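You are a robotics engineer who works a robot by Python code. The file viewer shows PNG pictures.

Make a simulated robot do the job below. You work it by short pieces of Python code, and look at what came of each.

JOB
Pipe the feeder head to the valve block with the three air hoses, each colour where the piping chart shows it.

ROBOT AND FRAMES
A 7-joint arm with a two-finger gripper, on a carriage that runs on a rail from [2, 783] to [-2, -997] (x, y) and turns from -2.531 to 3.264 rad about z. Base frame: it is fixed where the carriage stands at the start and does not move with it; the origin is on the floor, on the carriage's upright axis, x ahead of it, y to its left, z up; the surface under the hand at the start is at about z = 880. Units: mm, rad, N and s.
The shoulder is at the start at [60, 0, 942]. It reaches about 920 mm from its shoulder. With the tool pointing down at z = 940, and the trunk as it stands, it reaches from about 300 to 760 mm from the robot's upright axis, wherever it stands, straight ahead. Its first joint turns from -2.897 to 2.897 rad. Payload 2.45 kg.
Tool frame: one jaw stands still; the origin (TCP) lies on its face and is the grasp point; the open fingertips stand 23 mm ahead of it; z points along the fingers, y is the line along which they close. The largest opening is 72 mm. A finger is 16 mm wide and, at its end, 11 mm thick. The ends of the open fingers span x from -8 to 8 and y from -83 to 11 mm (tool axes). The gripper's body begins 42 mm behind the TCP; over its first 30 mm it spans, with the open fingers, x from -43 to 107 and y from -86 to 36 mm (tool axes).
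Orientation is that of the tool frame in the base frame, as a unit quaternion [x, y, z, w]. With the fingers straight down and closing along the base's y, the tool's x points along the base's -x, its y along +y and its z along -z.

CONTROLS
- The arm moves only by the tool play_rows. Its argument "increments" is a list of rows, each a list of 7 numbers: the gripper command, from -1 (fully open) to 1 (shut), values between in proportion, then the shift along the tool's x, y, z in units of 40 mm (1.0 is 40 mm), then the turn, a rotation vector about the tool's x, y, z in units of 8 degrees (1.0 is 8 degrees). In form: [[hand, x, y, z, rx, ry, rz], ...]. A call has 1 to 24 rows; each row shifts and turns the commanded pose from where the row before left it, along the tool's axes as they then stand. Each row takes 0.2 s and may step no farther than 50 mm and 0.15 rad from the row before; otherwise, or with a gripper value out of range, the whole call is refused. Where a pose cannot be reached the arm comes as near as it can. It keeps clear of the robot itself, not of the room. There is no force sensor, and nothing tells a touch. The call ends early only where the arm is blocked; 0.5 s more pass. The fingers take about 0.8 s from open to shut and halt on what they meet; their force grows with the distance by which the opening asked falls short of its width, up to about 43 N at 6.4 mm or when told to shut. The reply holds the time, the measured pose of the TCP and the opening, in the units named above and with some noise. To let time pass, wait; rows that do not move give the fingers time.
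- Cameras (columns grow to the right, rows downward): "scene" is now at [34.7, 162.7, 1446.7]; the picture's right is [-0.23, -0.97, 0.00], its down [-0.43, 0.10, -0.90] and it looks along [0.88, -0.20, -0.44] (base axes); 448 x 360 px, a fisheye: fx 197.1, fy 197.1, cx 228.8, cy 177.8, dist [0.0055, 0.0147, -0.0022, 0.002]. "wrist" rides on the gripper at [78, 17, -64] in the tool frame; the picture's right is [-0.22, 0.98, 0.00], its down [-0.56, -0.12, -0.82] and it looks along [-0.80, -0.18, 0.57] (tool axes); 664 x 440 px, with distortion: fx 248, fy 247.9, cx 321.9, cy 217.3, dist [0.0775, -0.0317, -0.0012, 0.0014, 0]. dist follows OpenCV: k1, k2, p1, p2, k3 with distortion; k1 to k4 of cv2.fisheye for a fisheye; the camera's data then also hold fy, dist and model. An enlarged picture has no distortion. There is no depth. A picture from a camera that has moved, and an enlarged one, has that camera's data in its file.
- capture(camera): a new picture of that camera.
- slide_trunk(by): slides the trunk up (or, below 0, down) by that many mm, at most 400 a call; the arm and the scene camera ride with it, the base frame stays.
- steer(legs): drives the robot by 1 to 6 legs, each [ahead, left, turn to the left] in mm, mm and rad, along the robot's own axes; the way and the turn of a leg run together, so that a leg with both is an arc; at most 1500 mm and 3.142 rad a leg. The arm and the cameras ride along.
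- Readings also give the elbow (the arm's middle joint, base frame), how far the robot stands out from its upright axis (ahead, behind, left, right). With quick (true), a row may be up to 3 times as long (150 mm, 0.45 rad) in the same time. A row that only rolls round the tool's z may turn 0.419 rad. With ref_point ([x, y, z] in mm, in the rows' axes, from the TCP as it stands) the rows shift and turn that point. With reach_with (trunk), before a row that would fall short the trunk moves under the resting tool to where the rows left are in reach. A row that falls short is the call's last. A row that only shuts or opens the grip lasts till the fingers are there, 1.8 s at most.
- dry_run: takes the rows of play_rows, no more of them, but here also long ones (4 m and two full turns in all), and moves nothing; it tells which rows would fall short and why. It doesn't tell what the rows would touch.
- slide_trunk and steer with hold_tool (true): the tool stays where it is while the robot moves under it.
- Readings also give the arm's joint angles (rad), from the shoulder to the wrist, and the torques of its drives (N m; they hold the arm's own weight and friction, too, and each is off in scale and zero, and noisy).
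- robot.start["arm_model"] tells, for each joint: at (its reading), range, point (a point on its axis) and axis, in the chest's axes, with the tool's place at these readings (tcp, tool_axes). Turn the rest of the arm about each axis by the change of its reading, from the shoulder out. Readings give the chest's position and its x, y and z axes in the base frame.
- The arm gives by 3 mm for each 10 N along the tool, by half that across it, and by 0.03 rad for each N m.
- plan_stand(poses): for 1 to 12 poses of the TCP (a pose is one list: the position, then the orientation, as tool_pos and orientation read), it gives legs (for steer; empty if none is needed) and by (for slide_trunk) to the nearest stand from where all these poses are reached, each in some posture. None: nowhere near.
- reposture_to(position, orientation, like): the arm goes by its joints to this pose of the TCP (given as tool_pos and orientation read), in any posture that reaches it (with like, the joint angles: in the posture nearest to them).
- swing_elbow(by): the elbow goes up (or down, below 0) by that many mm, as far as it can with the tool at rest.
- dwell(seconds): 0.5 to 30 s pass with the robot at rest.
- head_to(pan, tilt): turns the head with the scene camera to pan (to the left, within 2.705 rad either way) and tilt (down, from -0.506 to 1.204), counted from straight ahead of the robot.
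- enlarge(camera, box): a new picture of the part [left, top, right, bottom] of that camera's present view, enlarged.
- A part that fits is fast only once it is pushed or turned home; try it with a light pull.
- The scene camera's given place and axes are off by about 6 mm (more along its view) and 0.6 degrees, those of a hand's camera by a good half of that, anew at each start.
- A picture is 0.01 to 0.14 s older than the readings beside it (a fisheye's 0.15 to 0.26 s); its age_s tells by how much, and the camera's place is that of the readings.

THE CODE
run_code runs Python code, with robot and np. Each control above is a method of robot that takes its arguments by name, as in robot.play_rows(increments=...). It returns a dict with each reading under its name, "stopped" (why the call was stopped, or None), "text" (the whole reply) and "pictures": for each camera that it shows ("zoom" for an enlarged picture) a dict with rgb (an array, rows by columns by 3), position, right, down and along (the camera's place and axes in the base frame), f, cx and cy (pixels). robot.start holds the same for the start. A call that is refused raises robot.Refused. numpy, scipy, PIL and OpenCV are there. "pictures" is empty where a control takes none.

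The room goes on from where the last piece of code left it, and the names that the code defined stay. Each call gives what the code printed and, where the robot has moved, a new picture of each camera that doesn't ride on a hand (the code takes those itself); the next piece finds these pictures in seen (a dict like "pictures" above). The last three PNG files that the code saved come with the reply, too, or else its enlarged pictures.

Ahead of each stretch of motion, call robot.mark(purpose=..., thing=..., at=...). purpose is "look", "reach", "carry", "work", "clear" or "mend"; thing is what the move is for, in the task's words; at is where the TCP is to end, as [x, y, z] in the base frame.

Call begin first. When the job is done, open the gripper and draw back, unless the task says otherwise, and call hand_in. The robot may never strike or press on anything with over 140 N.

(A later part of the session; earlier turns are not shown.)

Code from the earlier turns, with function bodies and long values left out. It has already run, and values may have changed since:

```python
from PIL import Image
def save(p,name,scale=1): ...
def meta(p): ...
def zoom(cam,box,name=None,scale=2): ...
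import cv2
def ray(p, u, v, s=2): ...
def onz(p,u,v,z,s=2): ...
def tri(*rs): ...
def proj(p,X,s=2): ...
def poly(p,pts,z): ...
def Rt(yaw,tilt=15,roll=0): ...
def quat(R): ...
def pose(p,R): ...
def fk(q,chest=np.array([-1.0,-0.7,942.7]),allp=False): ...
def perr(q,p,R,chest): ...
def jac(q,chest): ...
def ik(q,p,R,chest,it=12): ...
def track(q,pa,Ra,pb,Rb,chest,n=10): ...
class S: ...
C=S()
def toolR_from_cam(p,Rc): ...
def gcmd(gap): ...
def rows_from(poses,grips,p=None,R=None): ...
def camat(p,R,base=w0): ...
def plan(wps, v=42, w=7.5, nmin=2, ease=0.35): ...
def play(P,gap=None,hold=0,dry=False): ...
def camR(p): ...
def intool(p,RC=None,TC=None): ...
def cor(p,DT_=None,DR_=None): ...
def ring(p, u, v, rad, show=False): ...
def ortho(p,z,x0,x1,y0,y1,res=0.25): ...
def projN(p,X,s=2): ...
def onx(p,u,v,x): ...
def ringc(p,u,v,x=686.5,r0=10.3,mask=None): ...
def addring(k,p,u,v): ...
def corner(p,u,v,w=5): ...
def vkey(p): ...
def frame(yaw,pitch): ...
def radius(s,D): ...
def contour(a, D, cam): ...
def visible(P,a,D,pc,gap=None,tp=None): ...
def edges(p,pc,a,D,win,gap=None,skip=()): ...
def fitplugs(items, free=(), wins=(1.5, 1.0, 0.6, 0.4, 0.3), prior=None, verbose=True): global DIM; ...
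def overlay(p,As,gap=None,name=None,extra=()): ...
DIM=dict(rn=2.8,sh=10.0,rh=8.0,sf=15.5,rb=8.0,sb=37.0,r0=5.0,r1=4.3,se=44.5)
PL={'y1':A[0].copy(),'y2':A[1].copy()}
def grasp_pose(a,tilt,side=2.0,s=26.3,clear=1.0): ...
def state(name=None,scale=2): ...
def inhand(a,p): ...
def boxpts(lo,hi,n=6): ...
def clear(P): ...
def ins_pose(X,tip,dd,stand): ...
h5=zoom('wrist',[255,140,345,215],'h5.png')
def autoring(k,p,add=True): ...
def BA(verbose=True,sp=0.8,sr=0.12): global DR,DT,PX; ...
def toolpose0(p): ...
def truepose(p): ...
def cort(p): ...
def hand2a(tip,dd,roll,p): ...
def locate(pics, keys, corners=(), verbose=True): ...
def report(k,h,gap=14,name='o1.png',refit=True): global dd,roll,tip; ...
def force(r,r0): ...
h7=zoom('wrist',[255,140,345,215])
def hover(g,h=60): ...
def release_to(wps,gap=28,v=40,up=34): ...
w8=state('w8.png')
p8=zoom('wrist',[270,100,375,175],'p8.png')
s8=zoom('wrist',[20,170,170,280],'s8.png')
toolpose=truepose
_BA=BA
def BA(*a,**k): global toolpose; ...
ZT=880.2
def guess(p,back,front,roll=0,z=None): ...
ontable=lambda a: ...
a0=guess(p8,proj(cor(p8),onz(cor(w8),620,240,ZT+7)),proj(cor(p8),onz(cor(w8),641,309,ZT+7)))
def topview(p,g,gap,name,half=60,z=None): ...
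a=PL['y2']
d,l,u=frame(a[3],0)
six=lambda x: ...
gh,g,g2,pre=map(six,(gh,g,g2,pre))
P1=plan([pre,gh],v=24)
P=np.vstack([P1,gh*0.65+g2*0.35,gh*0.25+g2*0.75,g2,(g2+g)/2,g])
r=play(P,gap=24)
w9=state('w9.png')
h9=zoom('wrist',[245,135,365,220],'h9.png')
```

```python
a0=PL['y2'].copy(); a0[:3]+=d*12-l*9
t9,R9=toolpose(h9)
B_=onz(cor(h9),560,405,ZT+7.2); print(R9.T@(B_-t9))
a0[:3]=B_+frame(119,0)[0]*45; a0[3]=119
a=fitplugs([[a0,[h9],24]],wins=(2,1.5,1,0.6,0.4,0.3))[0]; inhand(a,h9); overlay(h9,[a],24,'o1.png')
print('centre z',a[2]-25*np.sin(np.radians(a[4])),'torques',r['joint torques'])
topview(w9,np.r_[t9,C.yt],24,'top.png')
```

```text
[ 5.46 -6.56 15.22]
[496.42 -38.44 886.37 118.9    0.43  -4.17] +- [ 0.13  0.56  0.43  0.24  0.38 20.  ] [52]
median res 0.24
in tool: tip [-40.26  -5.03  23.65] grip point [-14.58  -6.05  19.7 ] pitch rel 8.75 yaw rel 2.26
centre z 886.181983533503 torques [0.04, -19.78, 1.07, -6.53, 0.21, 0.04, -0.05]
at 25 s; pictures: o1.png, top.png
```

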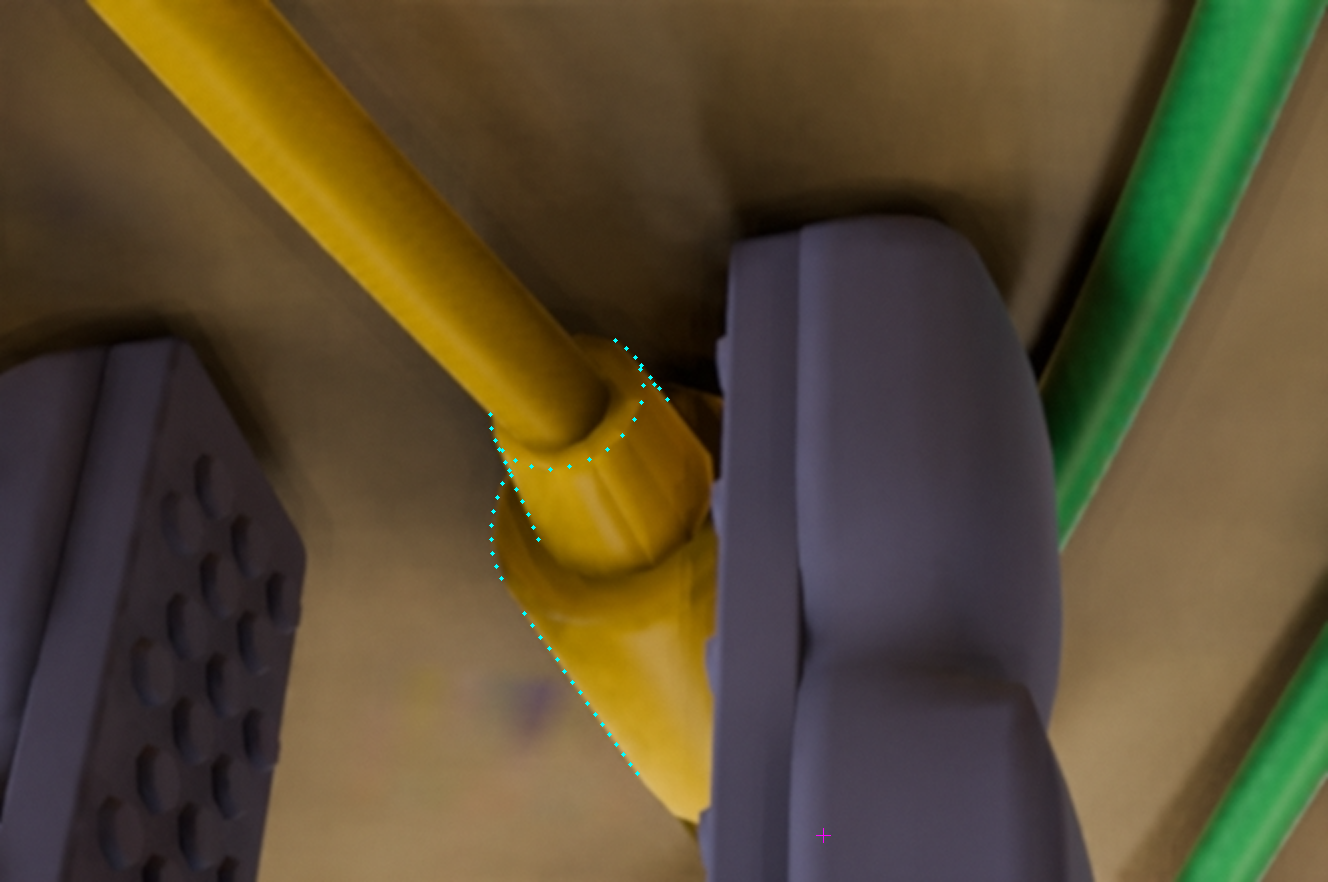

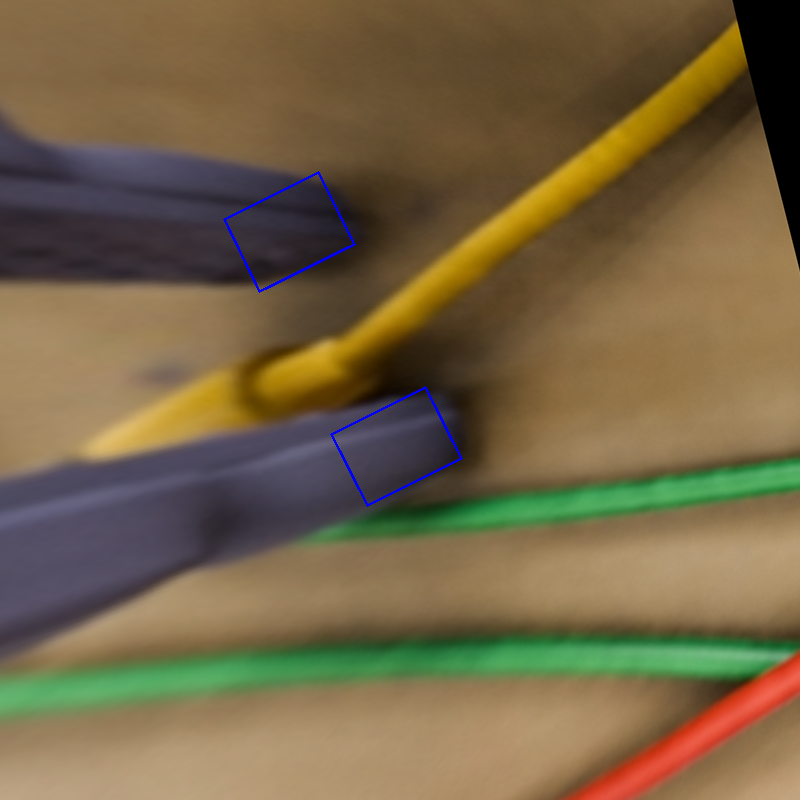

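```python
cur=np.r_[C.p,C.yt]; d,l,u=frame(118.5,0)
P=np.array([cur+np.r_[d*s_+l*k_,ya,0,0] for s_,k_,ya in ((3,0.5,0.7),(8.5,0.6,1.5),(12,0.4,2.0))])
robot.mark(purpose='reach',thing='yellow hose, second plug',at=[float(x) for x in P[-1][:3]])
r=play(P,gap=24)
w9=state(); h9=zoom('wrist',[245,135,365,220]); sc=zoom('scene',[240,225,290,270],'sc.png')
a=fitplugs([[a,[h9],24]],wins=(2.5,2,1.5,1,0.6,0.4,0.3))[0]; inhand(a,h9); overlay(h9,[a],24,'o1.png');
```

```text
3 rows t 26.5 pos [506.9, -68.6, 904.2] err [ 0.22 -1.69 -0.27] roterr(deg) [ 0.12  0.01 -0.15] gap 24.5 q [0.325, 0.466, 0.161, 1.904, -0.204, 1.023, -2.564] chest [-0.0, -0.3, 942.1]
cam-derived pos [506.1  -69.12 903.21] minus cmd [-0.58 -2.21 -1.26] rot [ 0.12 -0.13 -0.2 ]
[492.04 -39.9  893.72 125.27   8.66  22.33] +- [ 2.55  4.44  3.54  3.61  5.94 20.  ] [17]
median res 0.06
in tool: tip [-30.5   -1.48  14.47] grip point [-4.68 -4.56 14.33] pitch rel 0.31 yaw rel 6.8
at 27 s; pictures: scene, sc.png, o1.png
```

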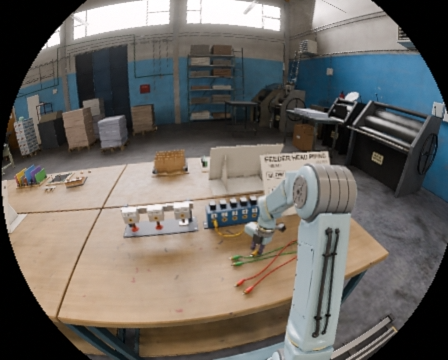

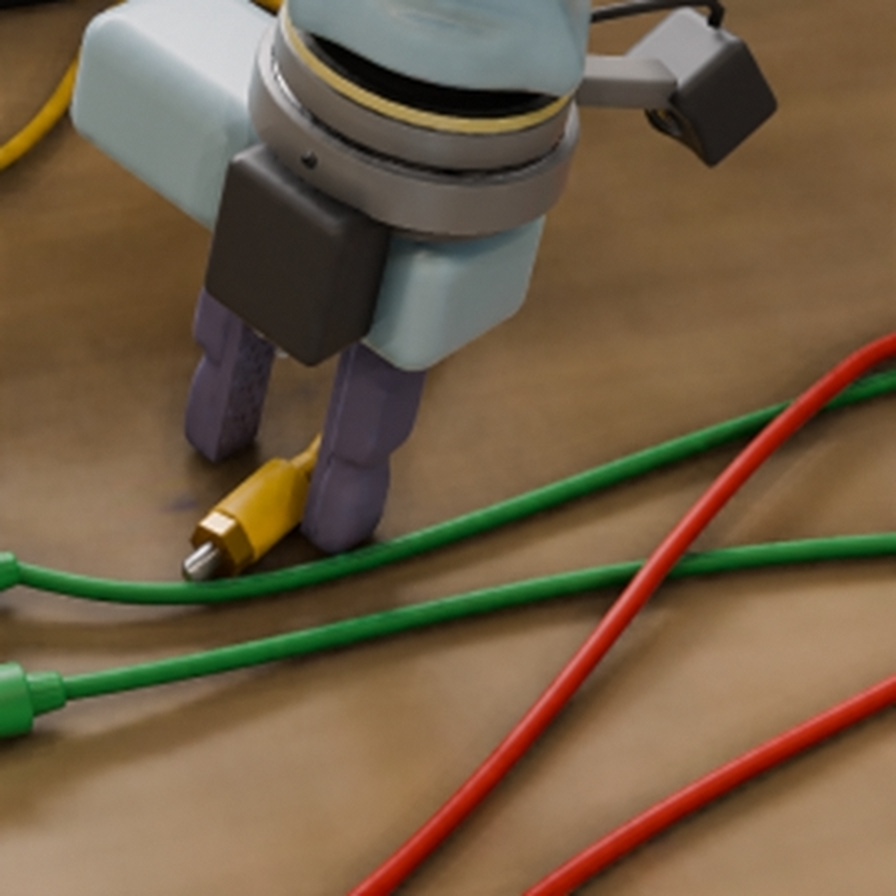

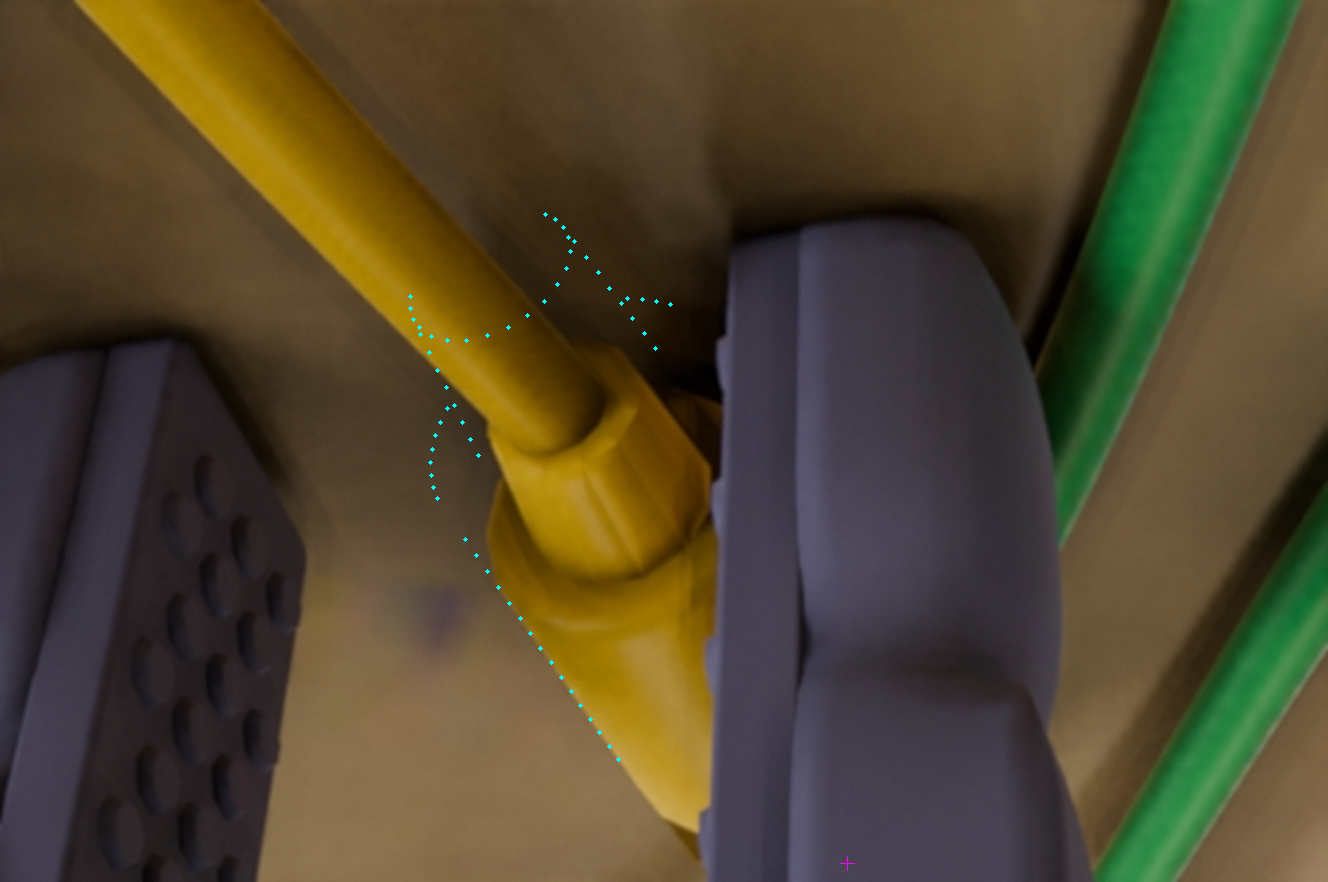

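```python
cur=np.r_[C.p,C.yt]; d,l,u=frame(119,0)
P=np.array([cur+np.r_[d*s_+l*k_,ya,0,0] for s_,k_,ya in ((-1,2.5,0),(-0.5,4,0.3),(4,4,0.5),(9.5,3.8,0.5),(12.5,3.5,0.5))])
robot.mark(purpose='mend',thing='yellow hose, second plug',at=[float(x) for x in P[-1][:3]])
r=play(P,gap=24)
w9=state(); h9=zoom('wrist',[245,135,365,220],'h9.png'); sc=zoom('scene',[235,225,285,270],'sc.png')
```

```text
5 rows t 27.8 pos [498.0, -59.5, 906.4] err [ 0.44 -1.83  1.93] roterr(deg) [-0.02 -0.06 -0.24] gap 24.5 q [0.316, 0.447, 0.168, 1.936, -0.199, 1.007, -2.553] chest [-0.0, -0.3, 942.1]
cam-derived pos [499.39 -60.21 904.64] minus cmd [ 1.83 -2.54  0.17] rot [ 0.02 -0.16 -0.27]
at 28 s; pictures: scene, h9.png, sc.png
```

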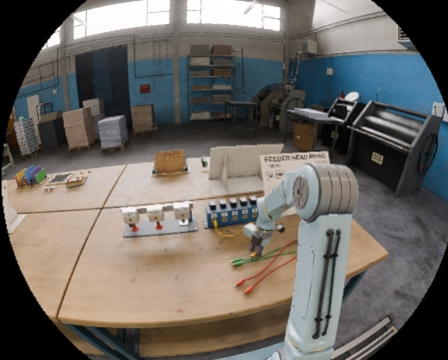

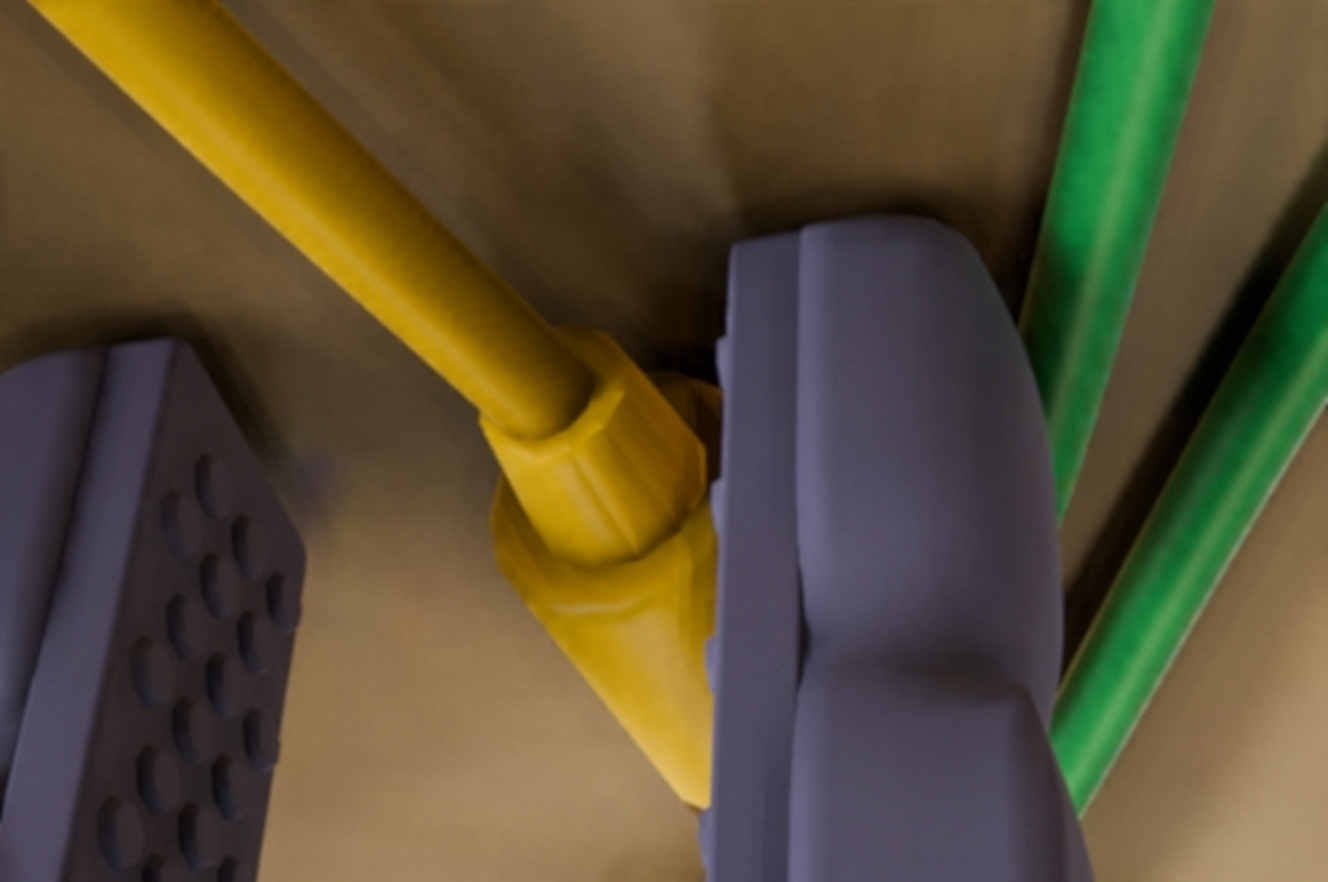

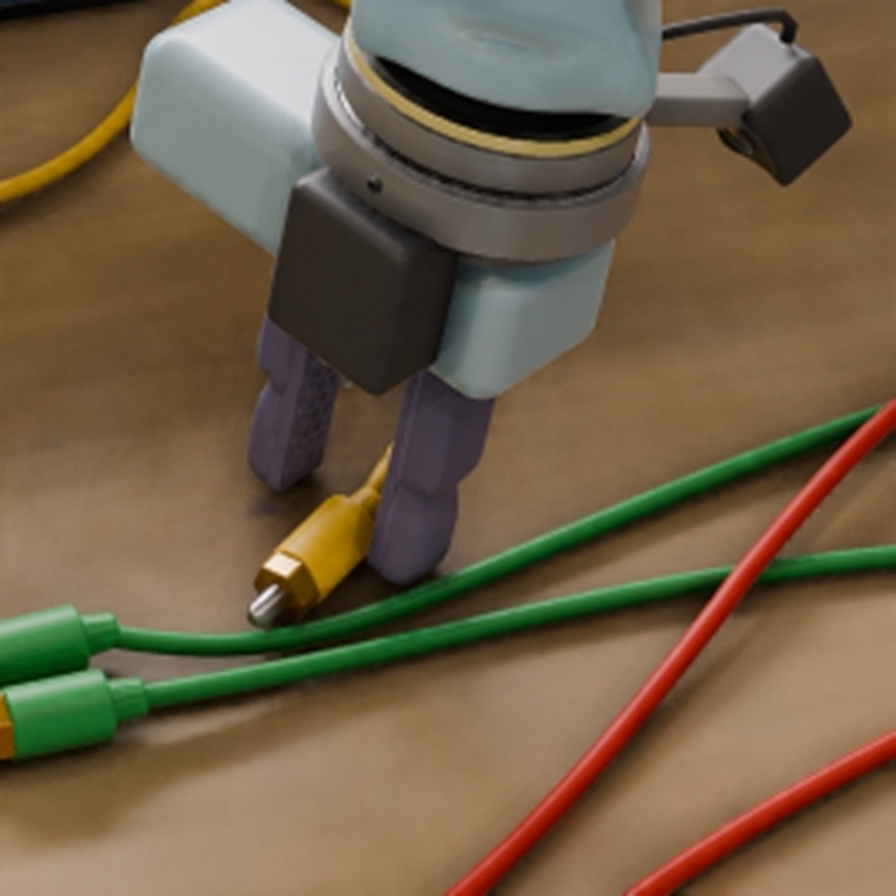

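```python
cur=np.r_[C.p,C.yt]
r=play(np.array([cur]),gap=0)
w10=state('w10.png'); h10=zoom('wrist',[255,140,355,220],'h10.png'); sc=zoom('scene',[225,225,285,280],'sc.png')
```

```text
1 rows t 28.6 pos [498.0, -59.3, 906.5] err [ 0.44 -1.63  2.03] roterr(deg) [-0.02 -0.06 -0.24] gap 12.6 q [0.316, 0.447, 0.168, 1.936, -0.199, 1.007, -2.553] chest [-0.0, -0.3, 942.1]
cam-derived pos [499.39 -60.1  904.66] minus cmd [ 1.83 -2.43  0.19] rot [ 0.03 -0.17 -0.26]
at 29 s; pictures: scene, w10.png, h10.png, sc.png
```

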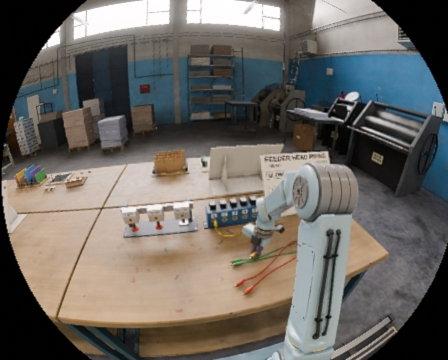

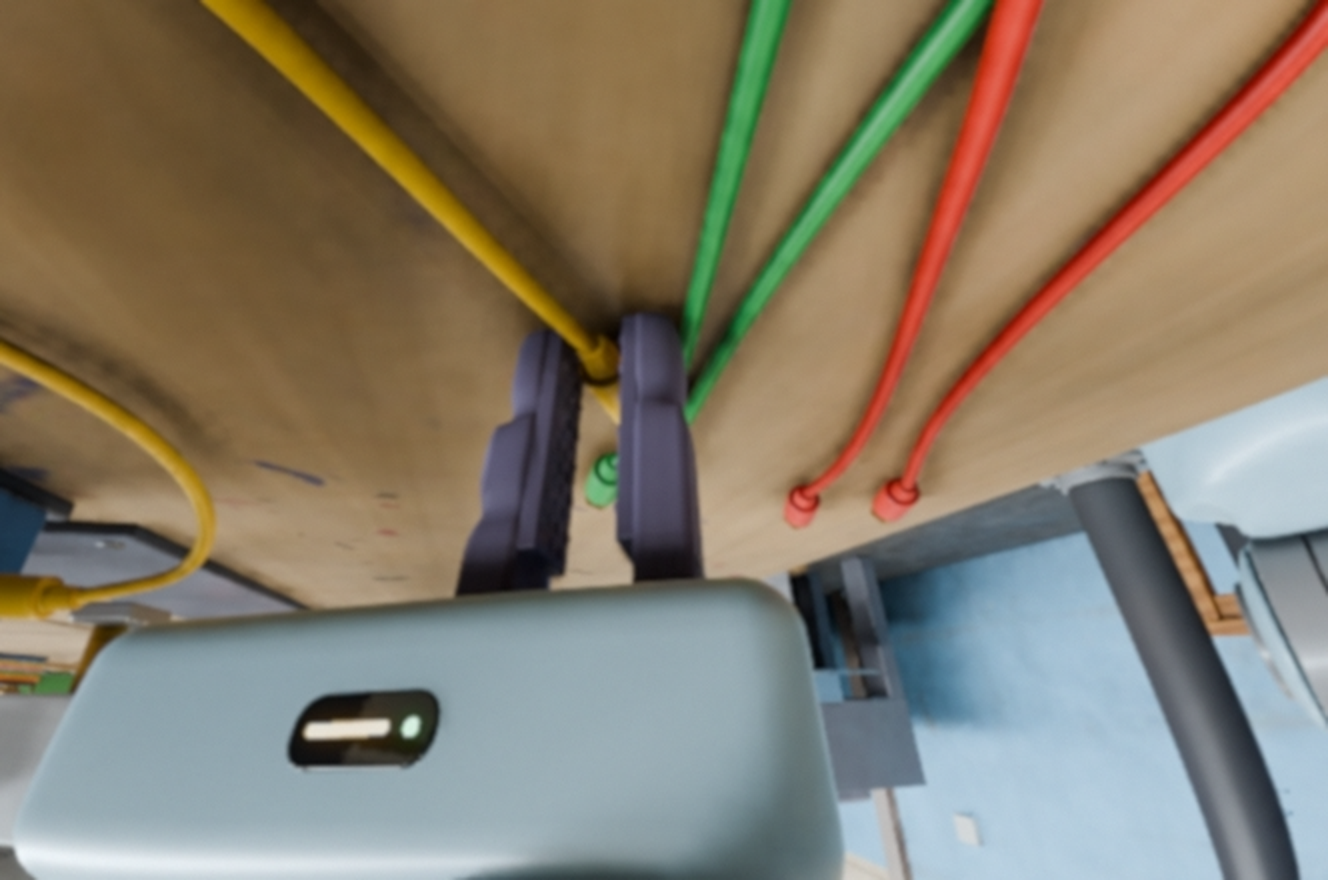

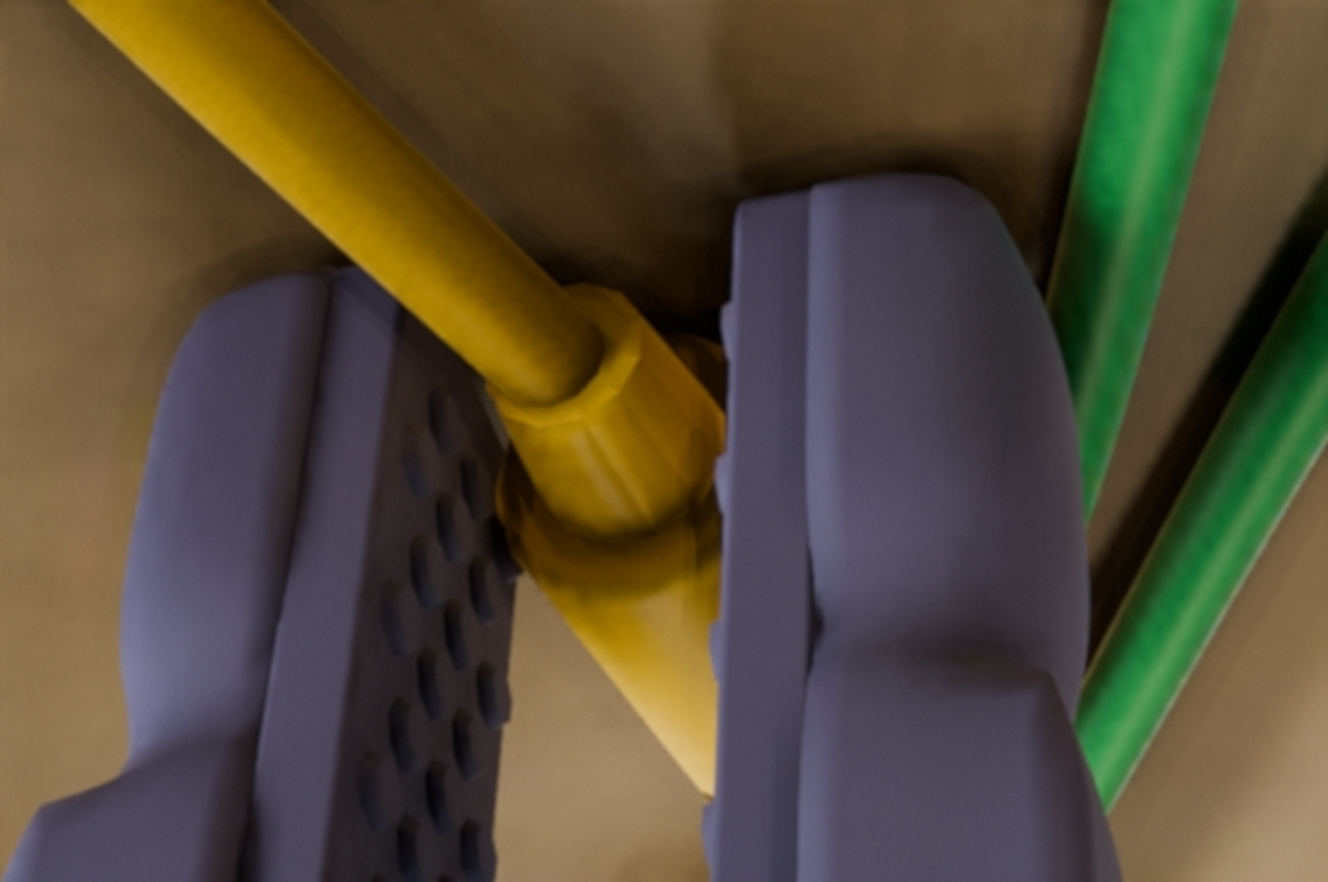

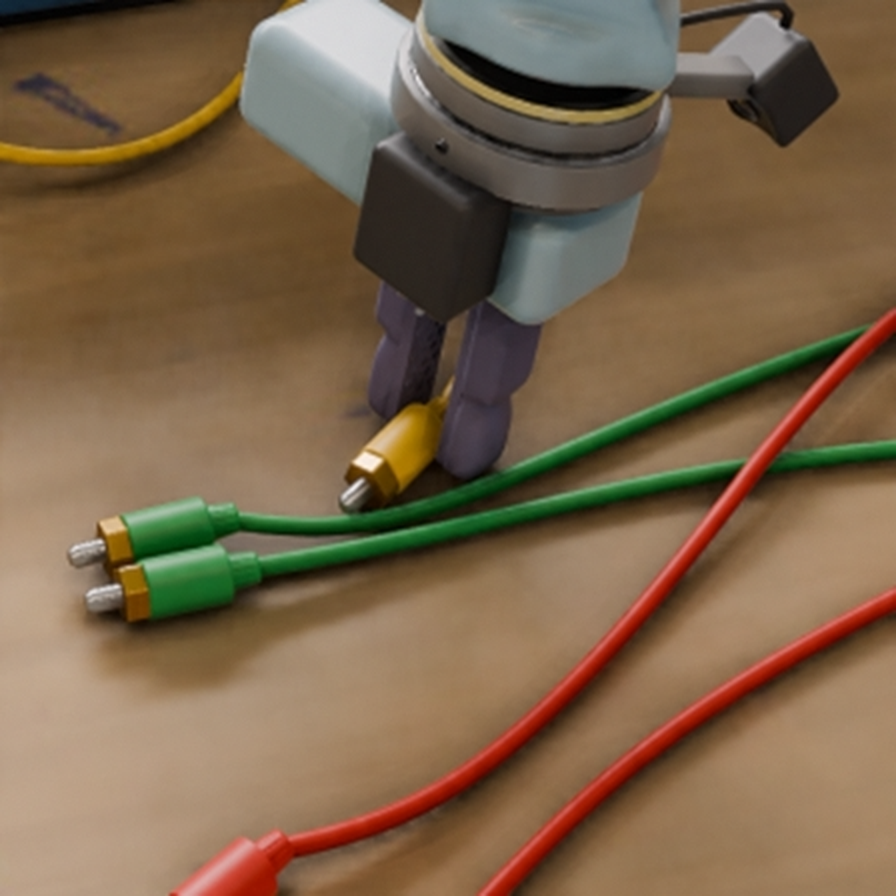

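```python
bb=fitplugs([[hand2a(np.array([-40,-5,23.6]),np.array([-0.987,0.04,0.152]),10,h10),[h10],13]],wins=(1.5,1,0.6,0.4,0.3))[0]; tip,dd=inhand(bb,h10); roll=bb[5]; overlay(h10,[bb],13,'o1.png')
e=six(ins_pose(PX['BLOW'],tip,dd,14)); print(e)
P=plan([[C.p[0]+5,C.p[1]+4,C.p[2]+30,116,9],[550,70,975,62,9],[600,192,990,8,9],e],v=36); print(clear(P),clear([six(ins_pose(PX['BLOW'],tip,dd,-11))]),play(P,dry=True))
```

```text
[480.27 -20.83 887.25 124.84   1.25  10.  ] +- [ 0.13  0.57  0.43  0.25  0.3  20.  ] [48]
median res 0.2
in tool: tip [-40.39  -2.13  23.99] grip point [-14.76  -4.85  20.53] pitch rel 7.67 yaw rel 6.02
[628.68 208.52 990.33  -6.07   7.67   0.  ]
{'valve': 72, 'coils': 61, 'head': 30, 'chart': 121, 'table': 56} {'valve': 75, 'coils': 58, 'head': 24, 'chart': 294, 'table': 138} ('every row is in reach', 20)
at 29 s; pictures: scene, o1.png
```

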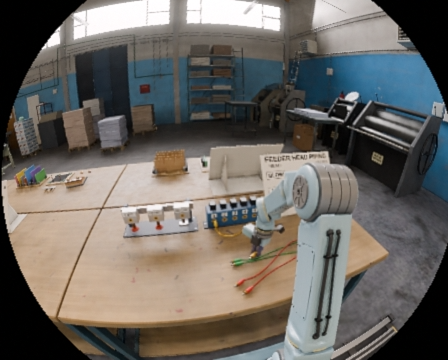

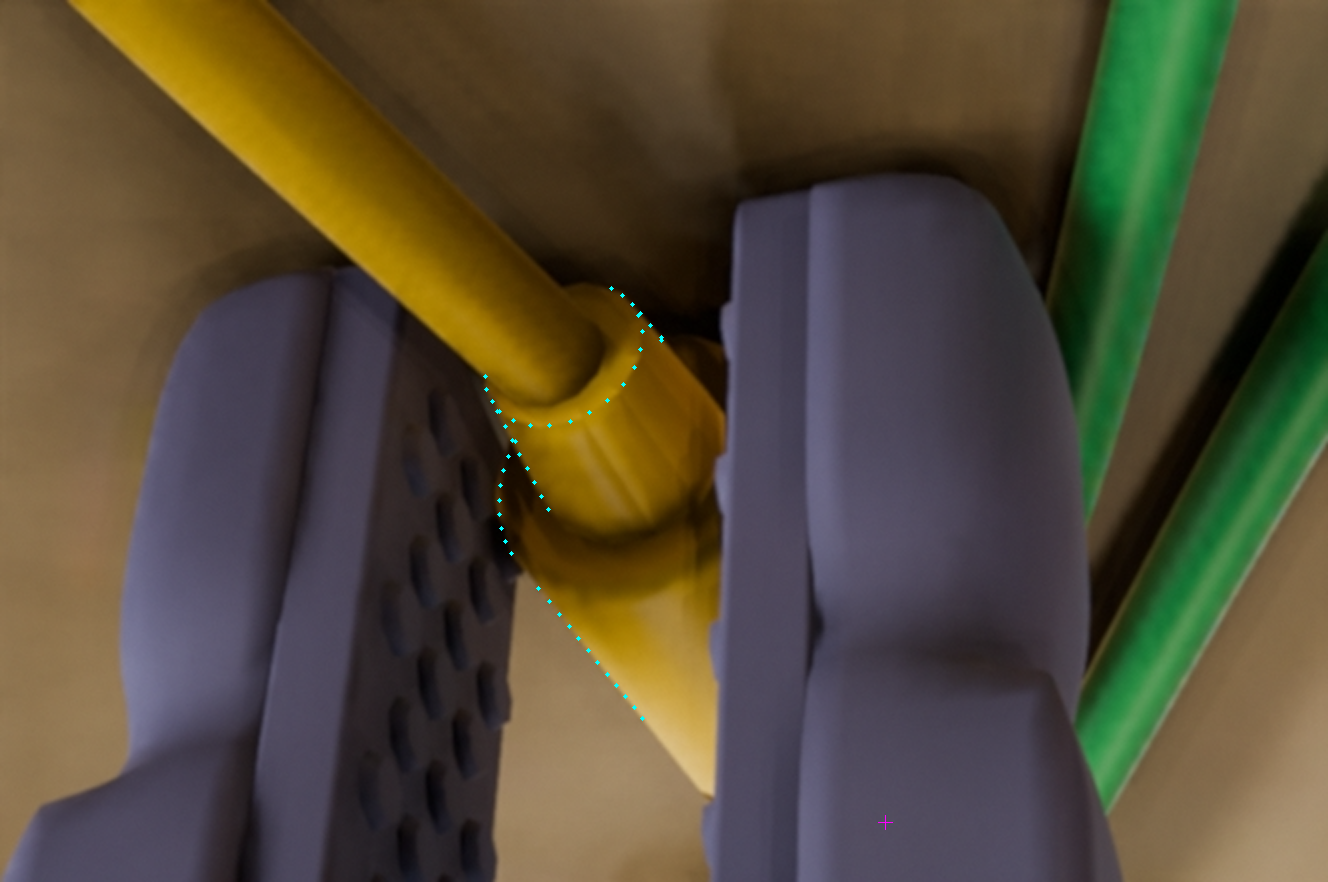

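```python
robot.mark(purpose='carry',thing='yellow hose plug to BLOW',at=[float(x) for x in ins_pose(PX['BLOW'],tip,dd,-10)[:3]])
P=plan([[C.p[0]+6,C.p[1]+4,C.p[2]+20,116,9],[545,50,935,70,9],[568,150,950,20,8.5]],v=34); print(clear(P),play(P,dry=True))
r=play(P)
w11=state('w11.png'); h11=zoom('wrist',[255,140,355,220])
bb=fitplugs([[hand2a(tip,dd,roll,h11),[h11],13]],wins=(1.5,1,0.6,0.4,0.3))[0]; inhand(bb,h11); overlay(h11,[bb],13,'o1.png')
sc=zoom('scene',[180,200,300,300],'sc.png')
```

```text
{'valve': 46, 'coils': 57, 'head': 72, 'chart': 120, 'table': 56} ('every row is in reach', 16)
16 rows t 32.3 pos [569.8, 148.0, 951.4] err [ 1.8 -2.   1.4] roterr(deg) [ 0.06 -0.23 -0.02] gap 12.6 q [-0.489, 0.48, -0.29, 1.723, -0.047, 0.948, -0.487] chest [-0.0, -0.3, 941.7]
cam-derived pos [568.78 149.78 950.85] minus cmd [ 0.78 -0.22  0.85] rot [ 0.01 -0.27 -0.18]
[612.19 162.   931.41  25.16  -0.01  10.  ] +- [ 0.53  0.17  0.43  0.25  0.31 20.  ] [46]
median res 0.16
in tool: tip [-41.5   -3.2   26.07] grip point [-15.91  -5.62  22.12] pitch rel 8.76 yaw rel 5.34
at 32 s; pictures: scene, w11.png, o1.png, sc.png
```

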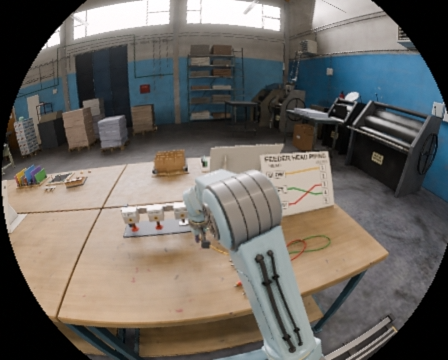

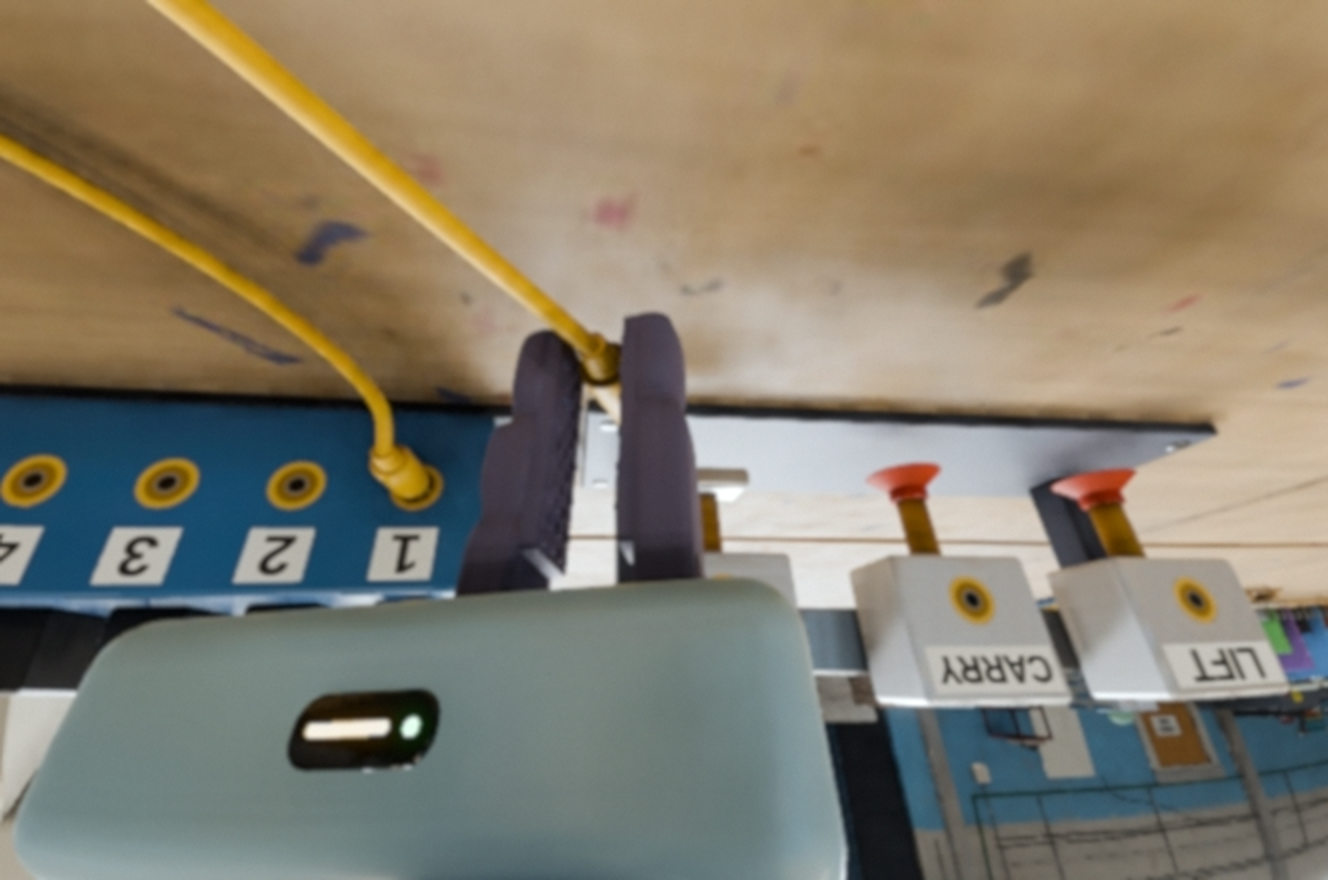

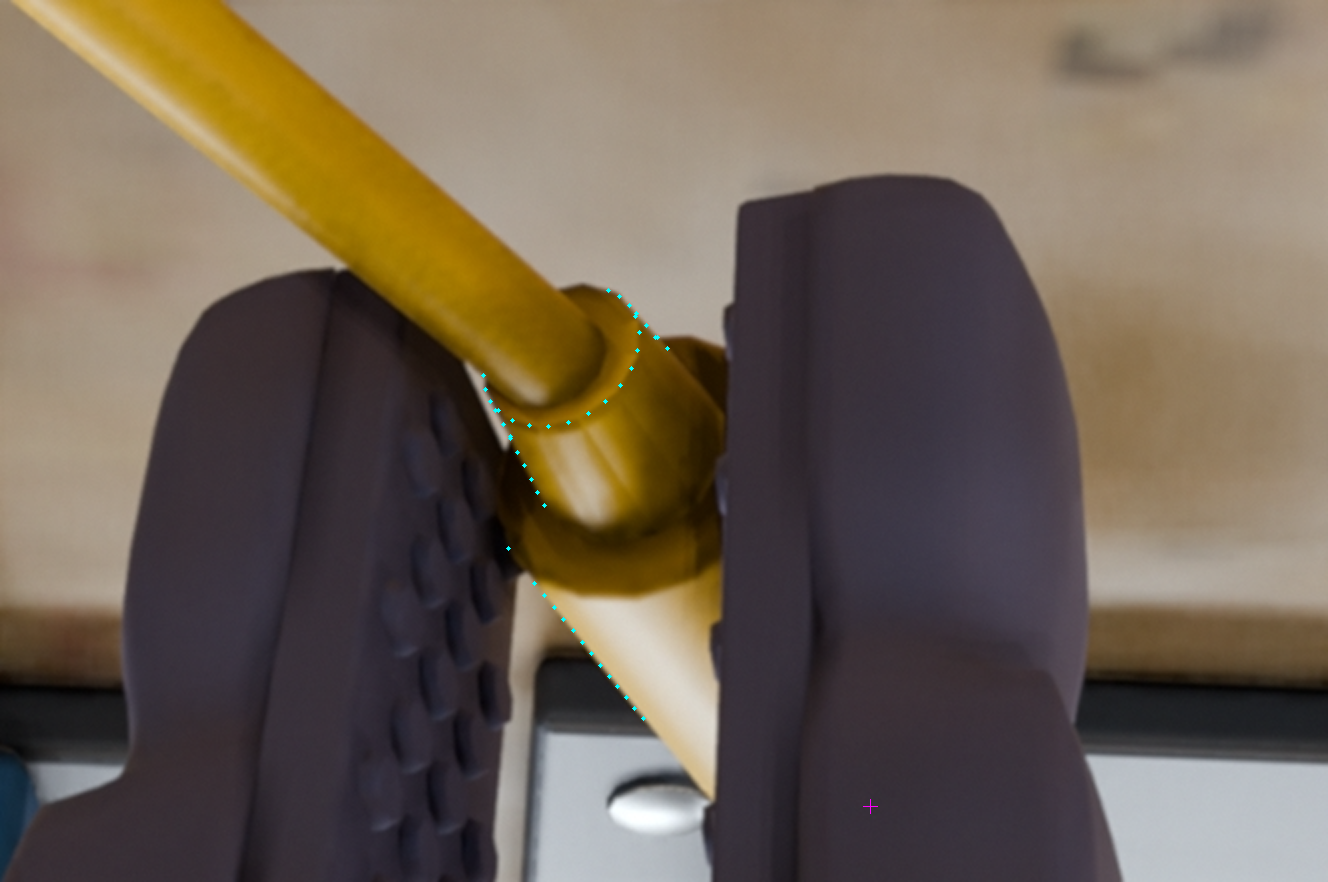

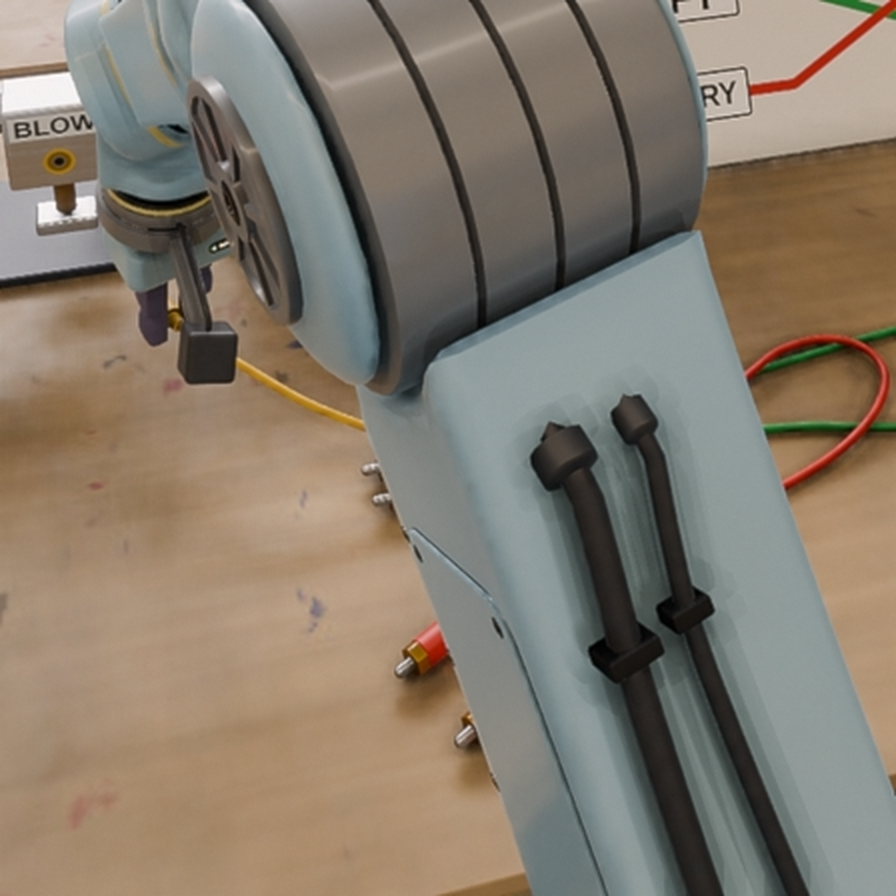

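```python
h11b=zoom('wrist',[275,158,325,218],'h11b.png')
s11=zoom('wrist',[0,195,240,305]); s11b=zoom('wrist',[415,265,664,360])
_contour=contour
DIM.update(sb2=36.25,rb2=6.9,r0b=4.6,sb3=36.25)
def contour(a,D,cam):
    P,T,G=_contour(a,D,cam); tip_=a[:3]; d,l,u=frame(a[3],a[4]); v=cam-tip_; ph=np.arctan2(v@u,v@l); vs=-(v@d)
    e=lambda an:np.cos(an)[:,None]*l+np.sin(an)[:,None]*u
    if vs>D['sb']+8:
        an=ph+np.linspace(-1.0,1.0,14); an2=ph+np.linspace(-1.1,1.1,10)
        P=np.vstack([P,tip_-d*D['sb2']+e(an)*D['rb2'],tip_-d*(D['sb3'])+e(an2)*D['r0b']]); T=np.vstack([T,e(an+np.pi/2),e(an2+np.pi/2)]); G=np.r_[G,['back2']*14,['base']*10]
    return P,T,G
tipA,ddA=np.array([-26.83,-5.72,27.58]),np.array([-np.cos(np.radians(15.5)),0.006,np.sin(np.radians(15.5))])
aA=hand2a(tipA,ddA,-18,h7); aB=hand2a(tipA,ddA,-18,h5)
ims=[overlay(h7,[aA],13),overlay(h5,[aB],13)]
Image.fromarray(np.hstack([i[100:780,380:900] for i in ims])).resize((1560,1020)).save('o1.png')
```

```text
at 32 s; pictures: h11b.png, o1.png
```

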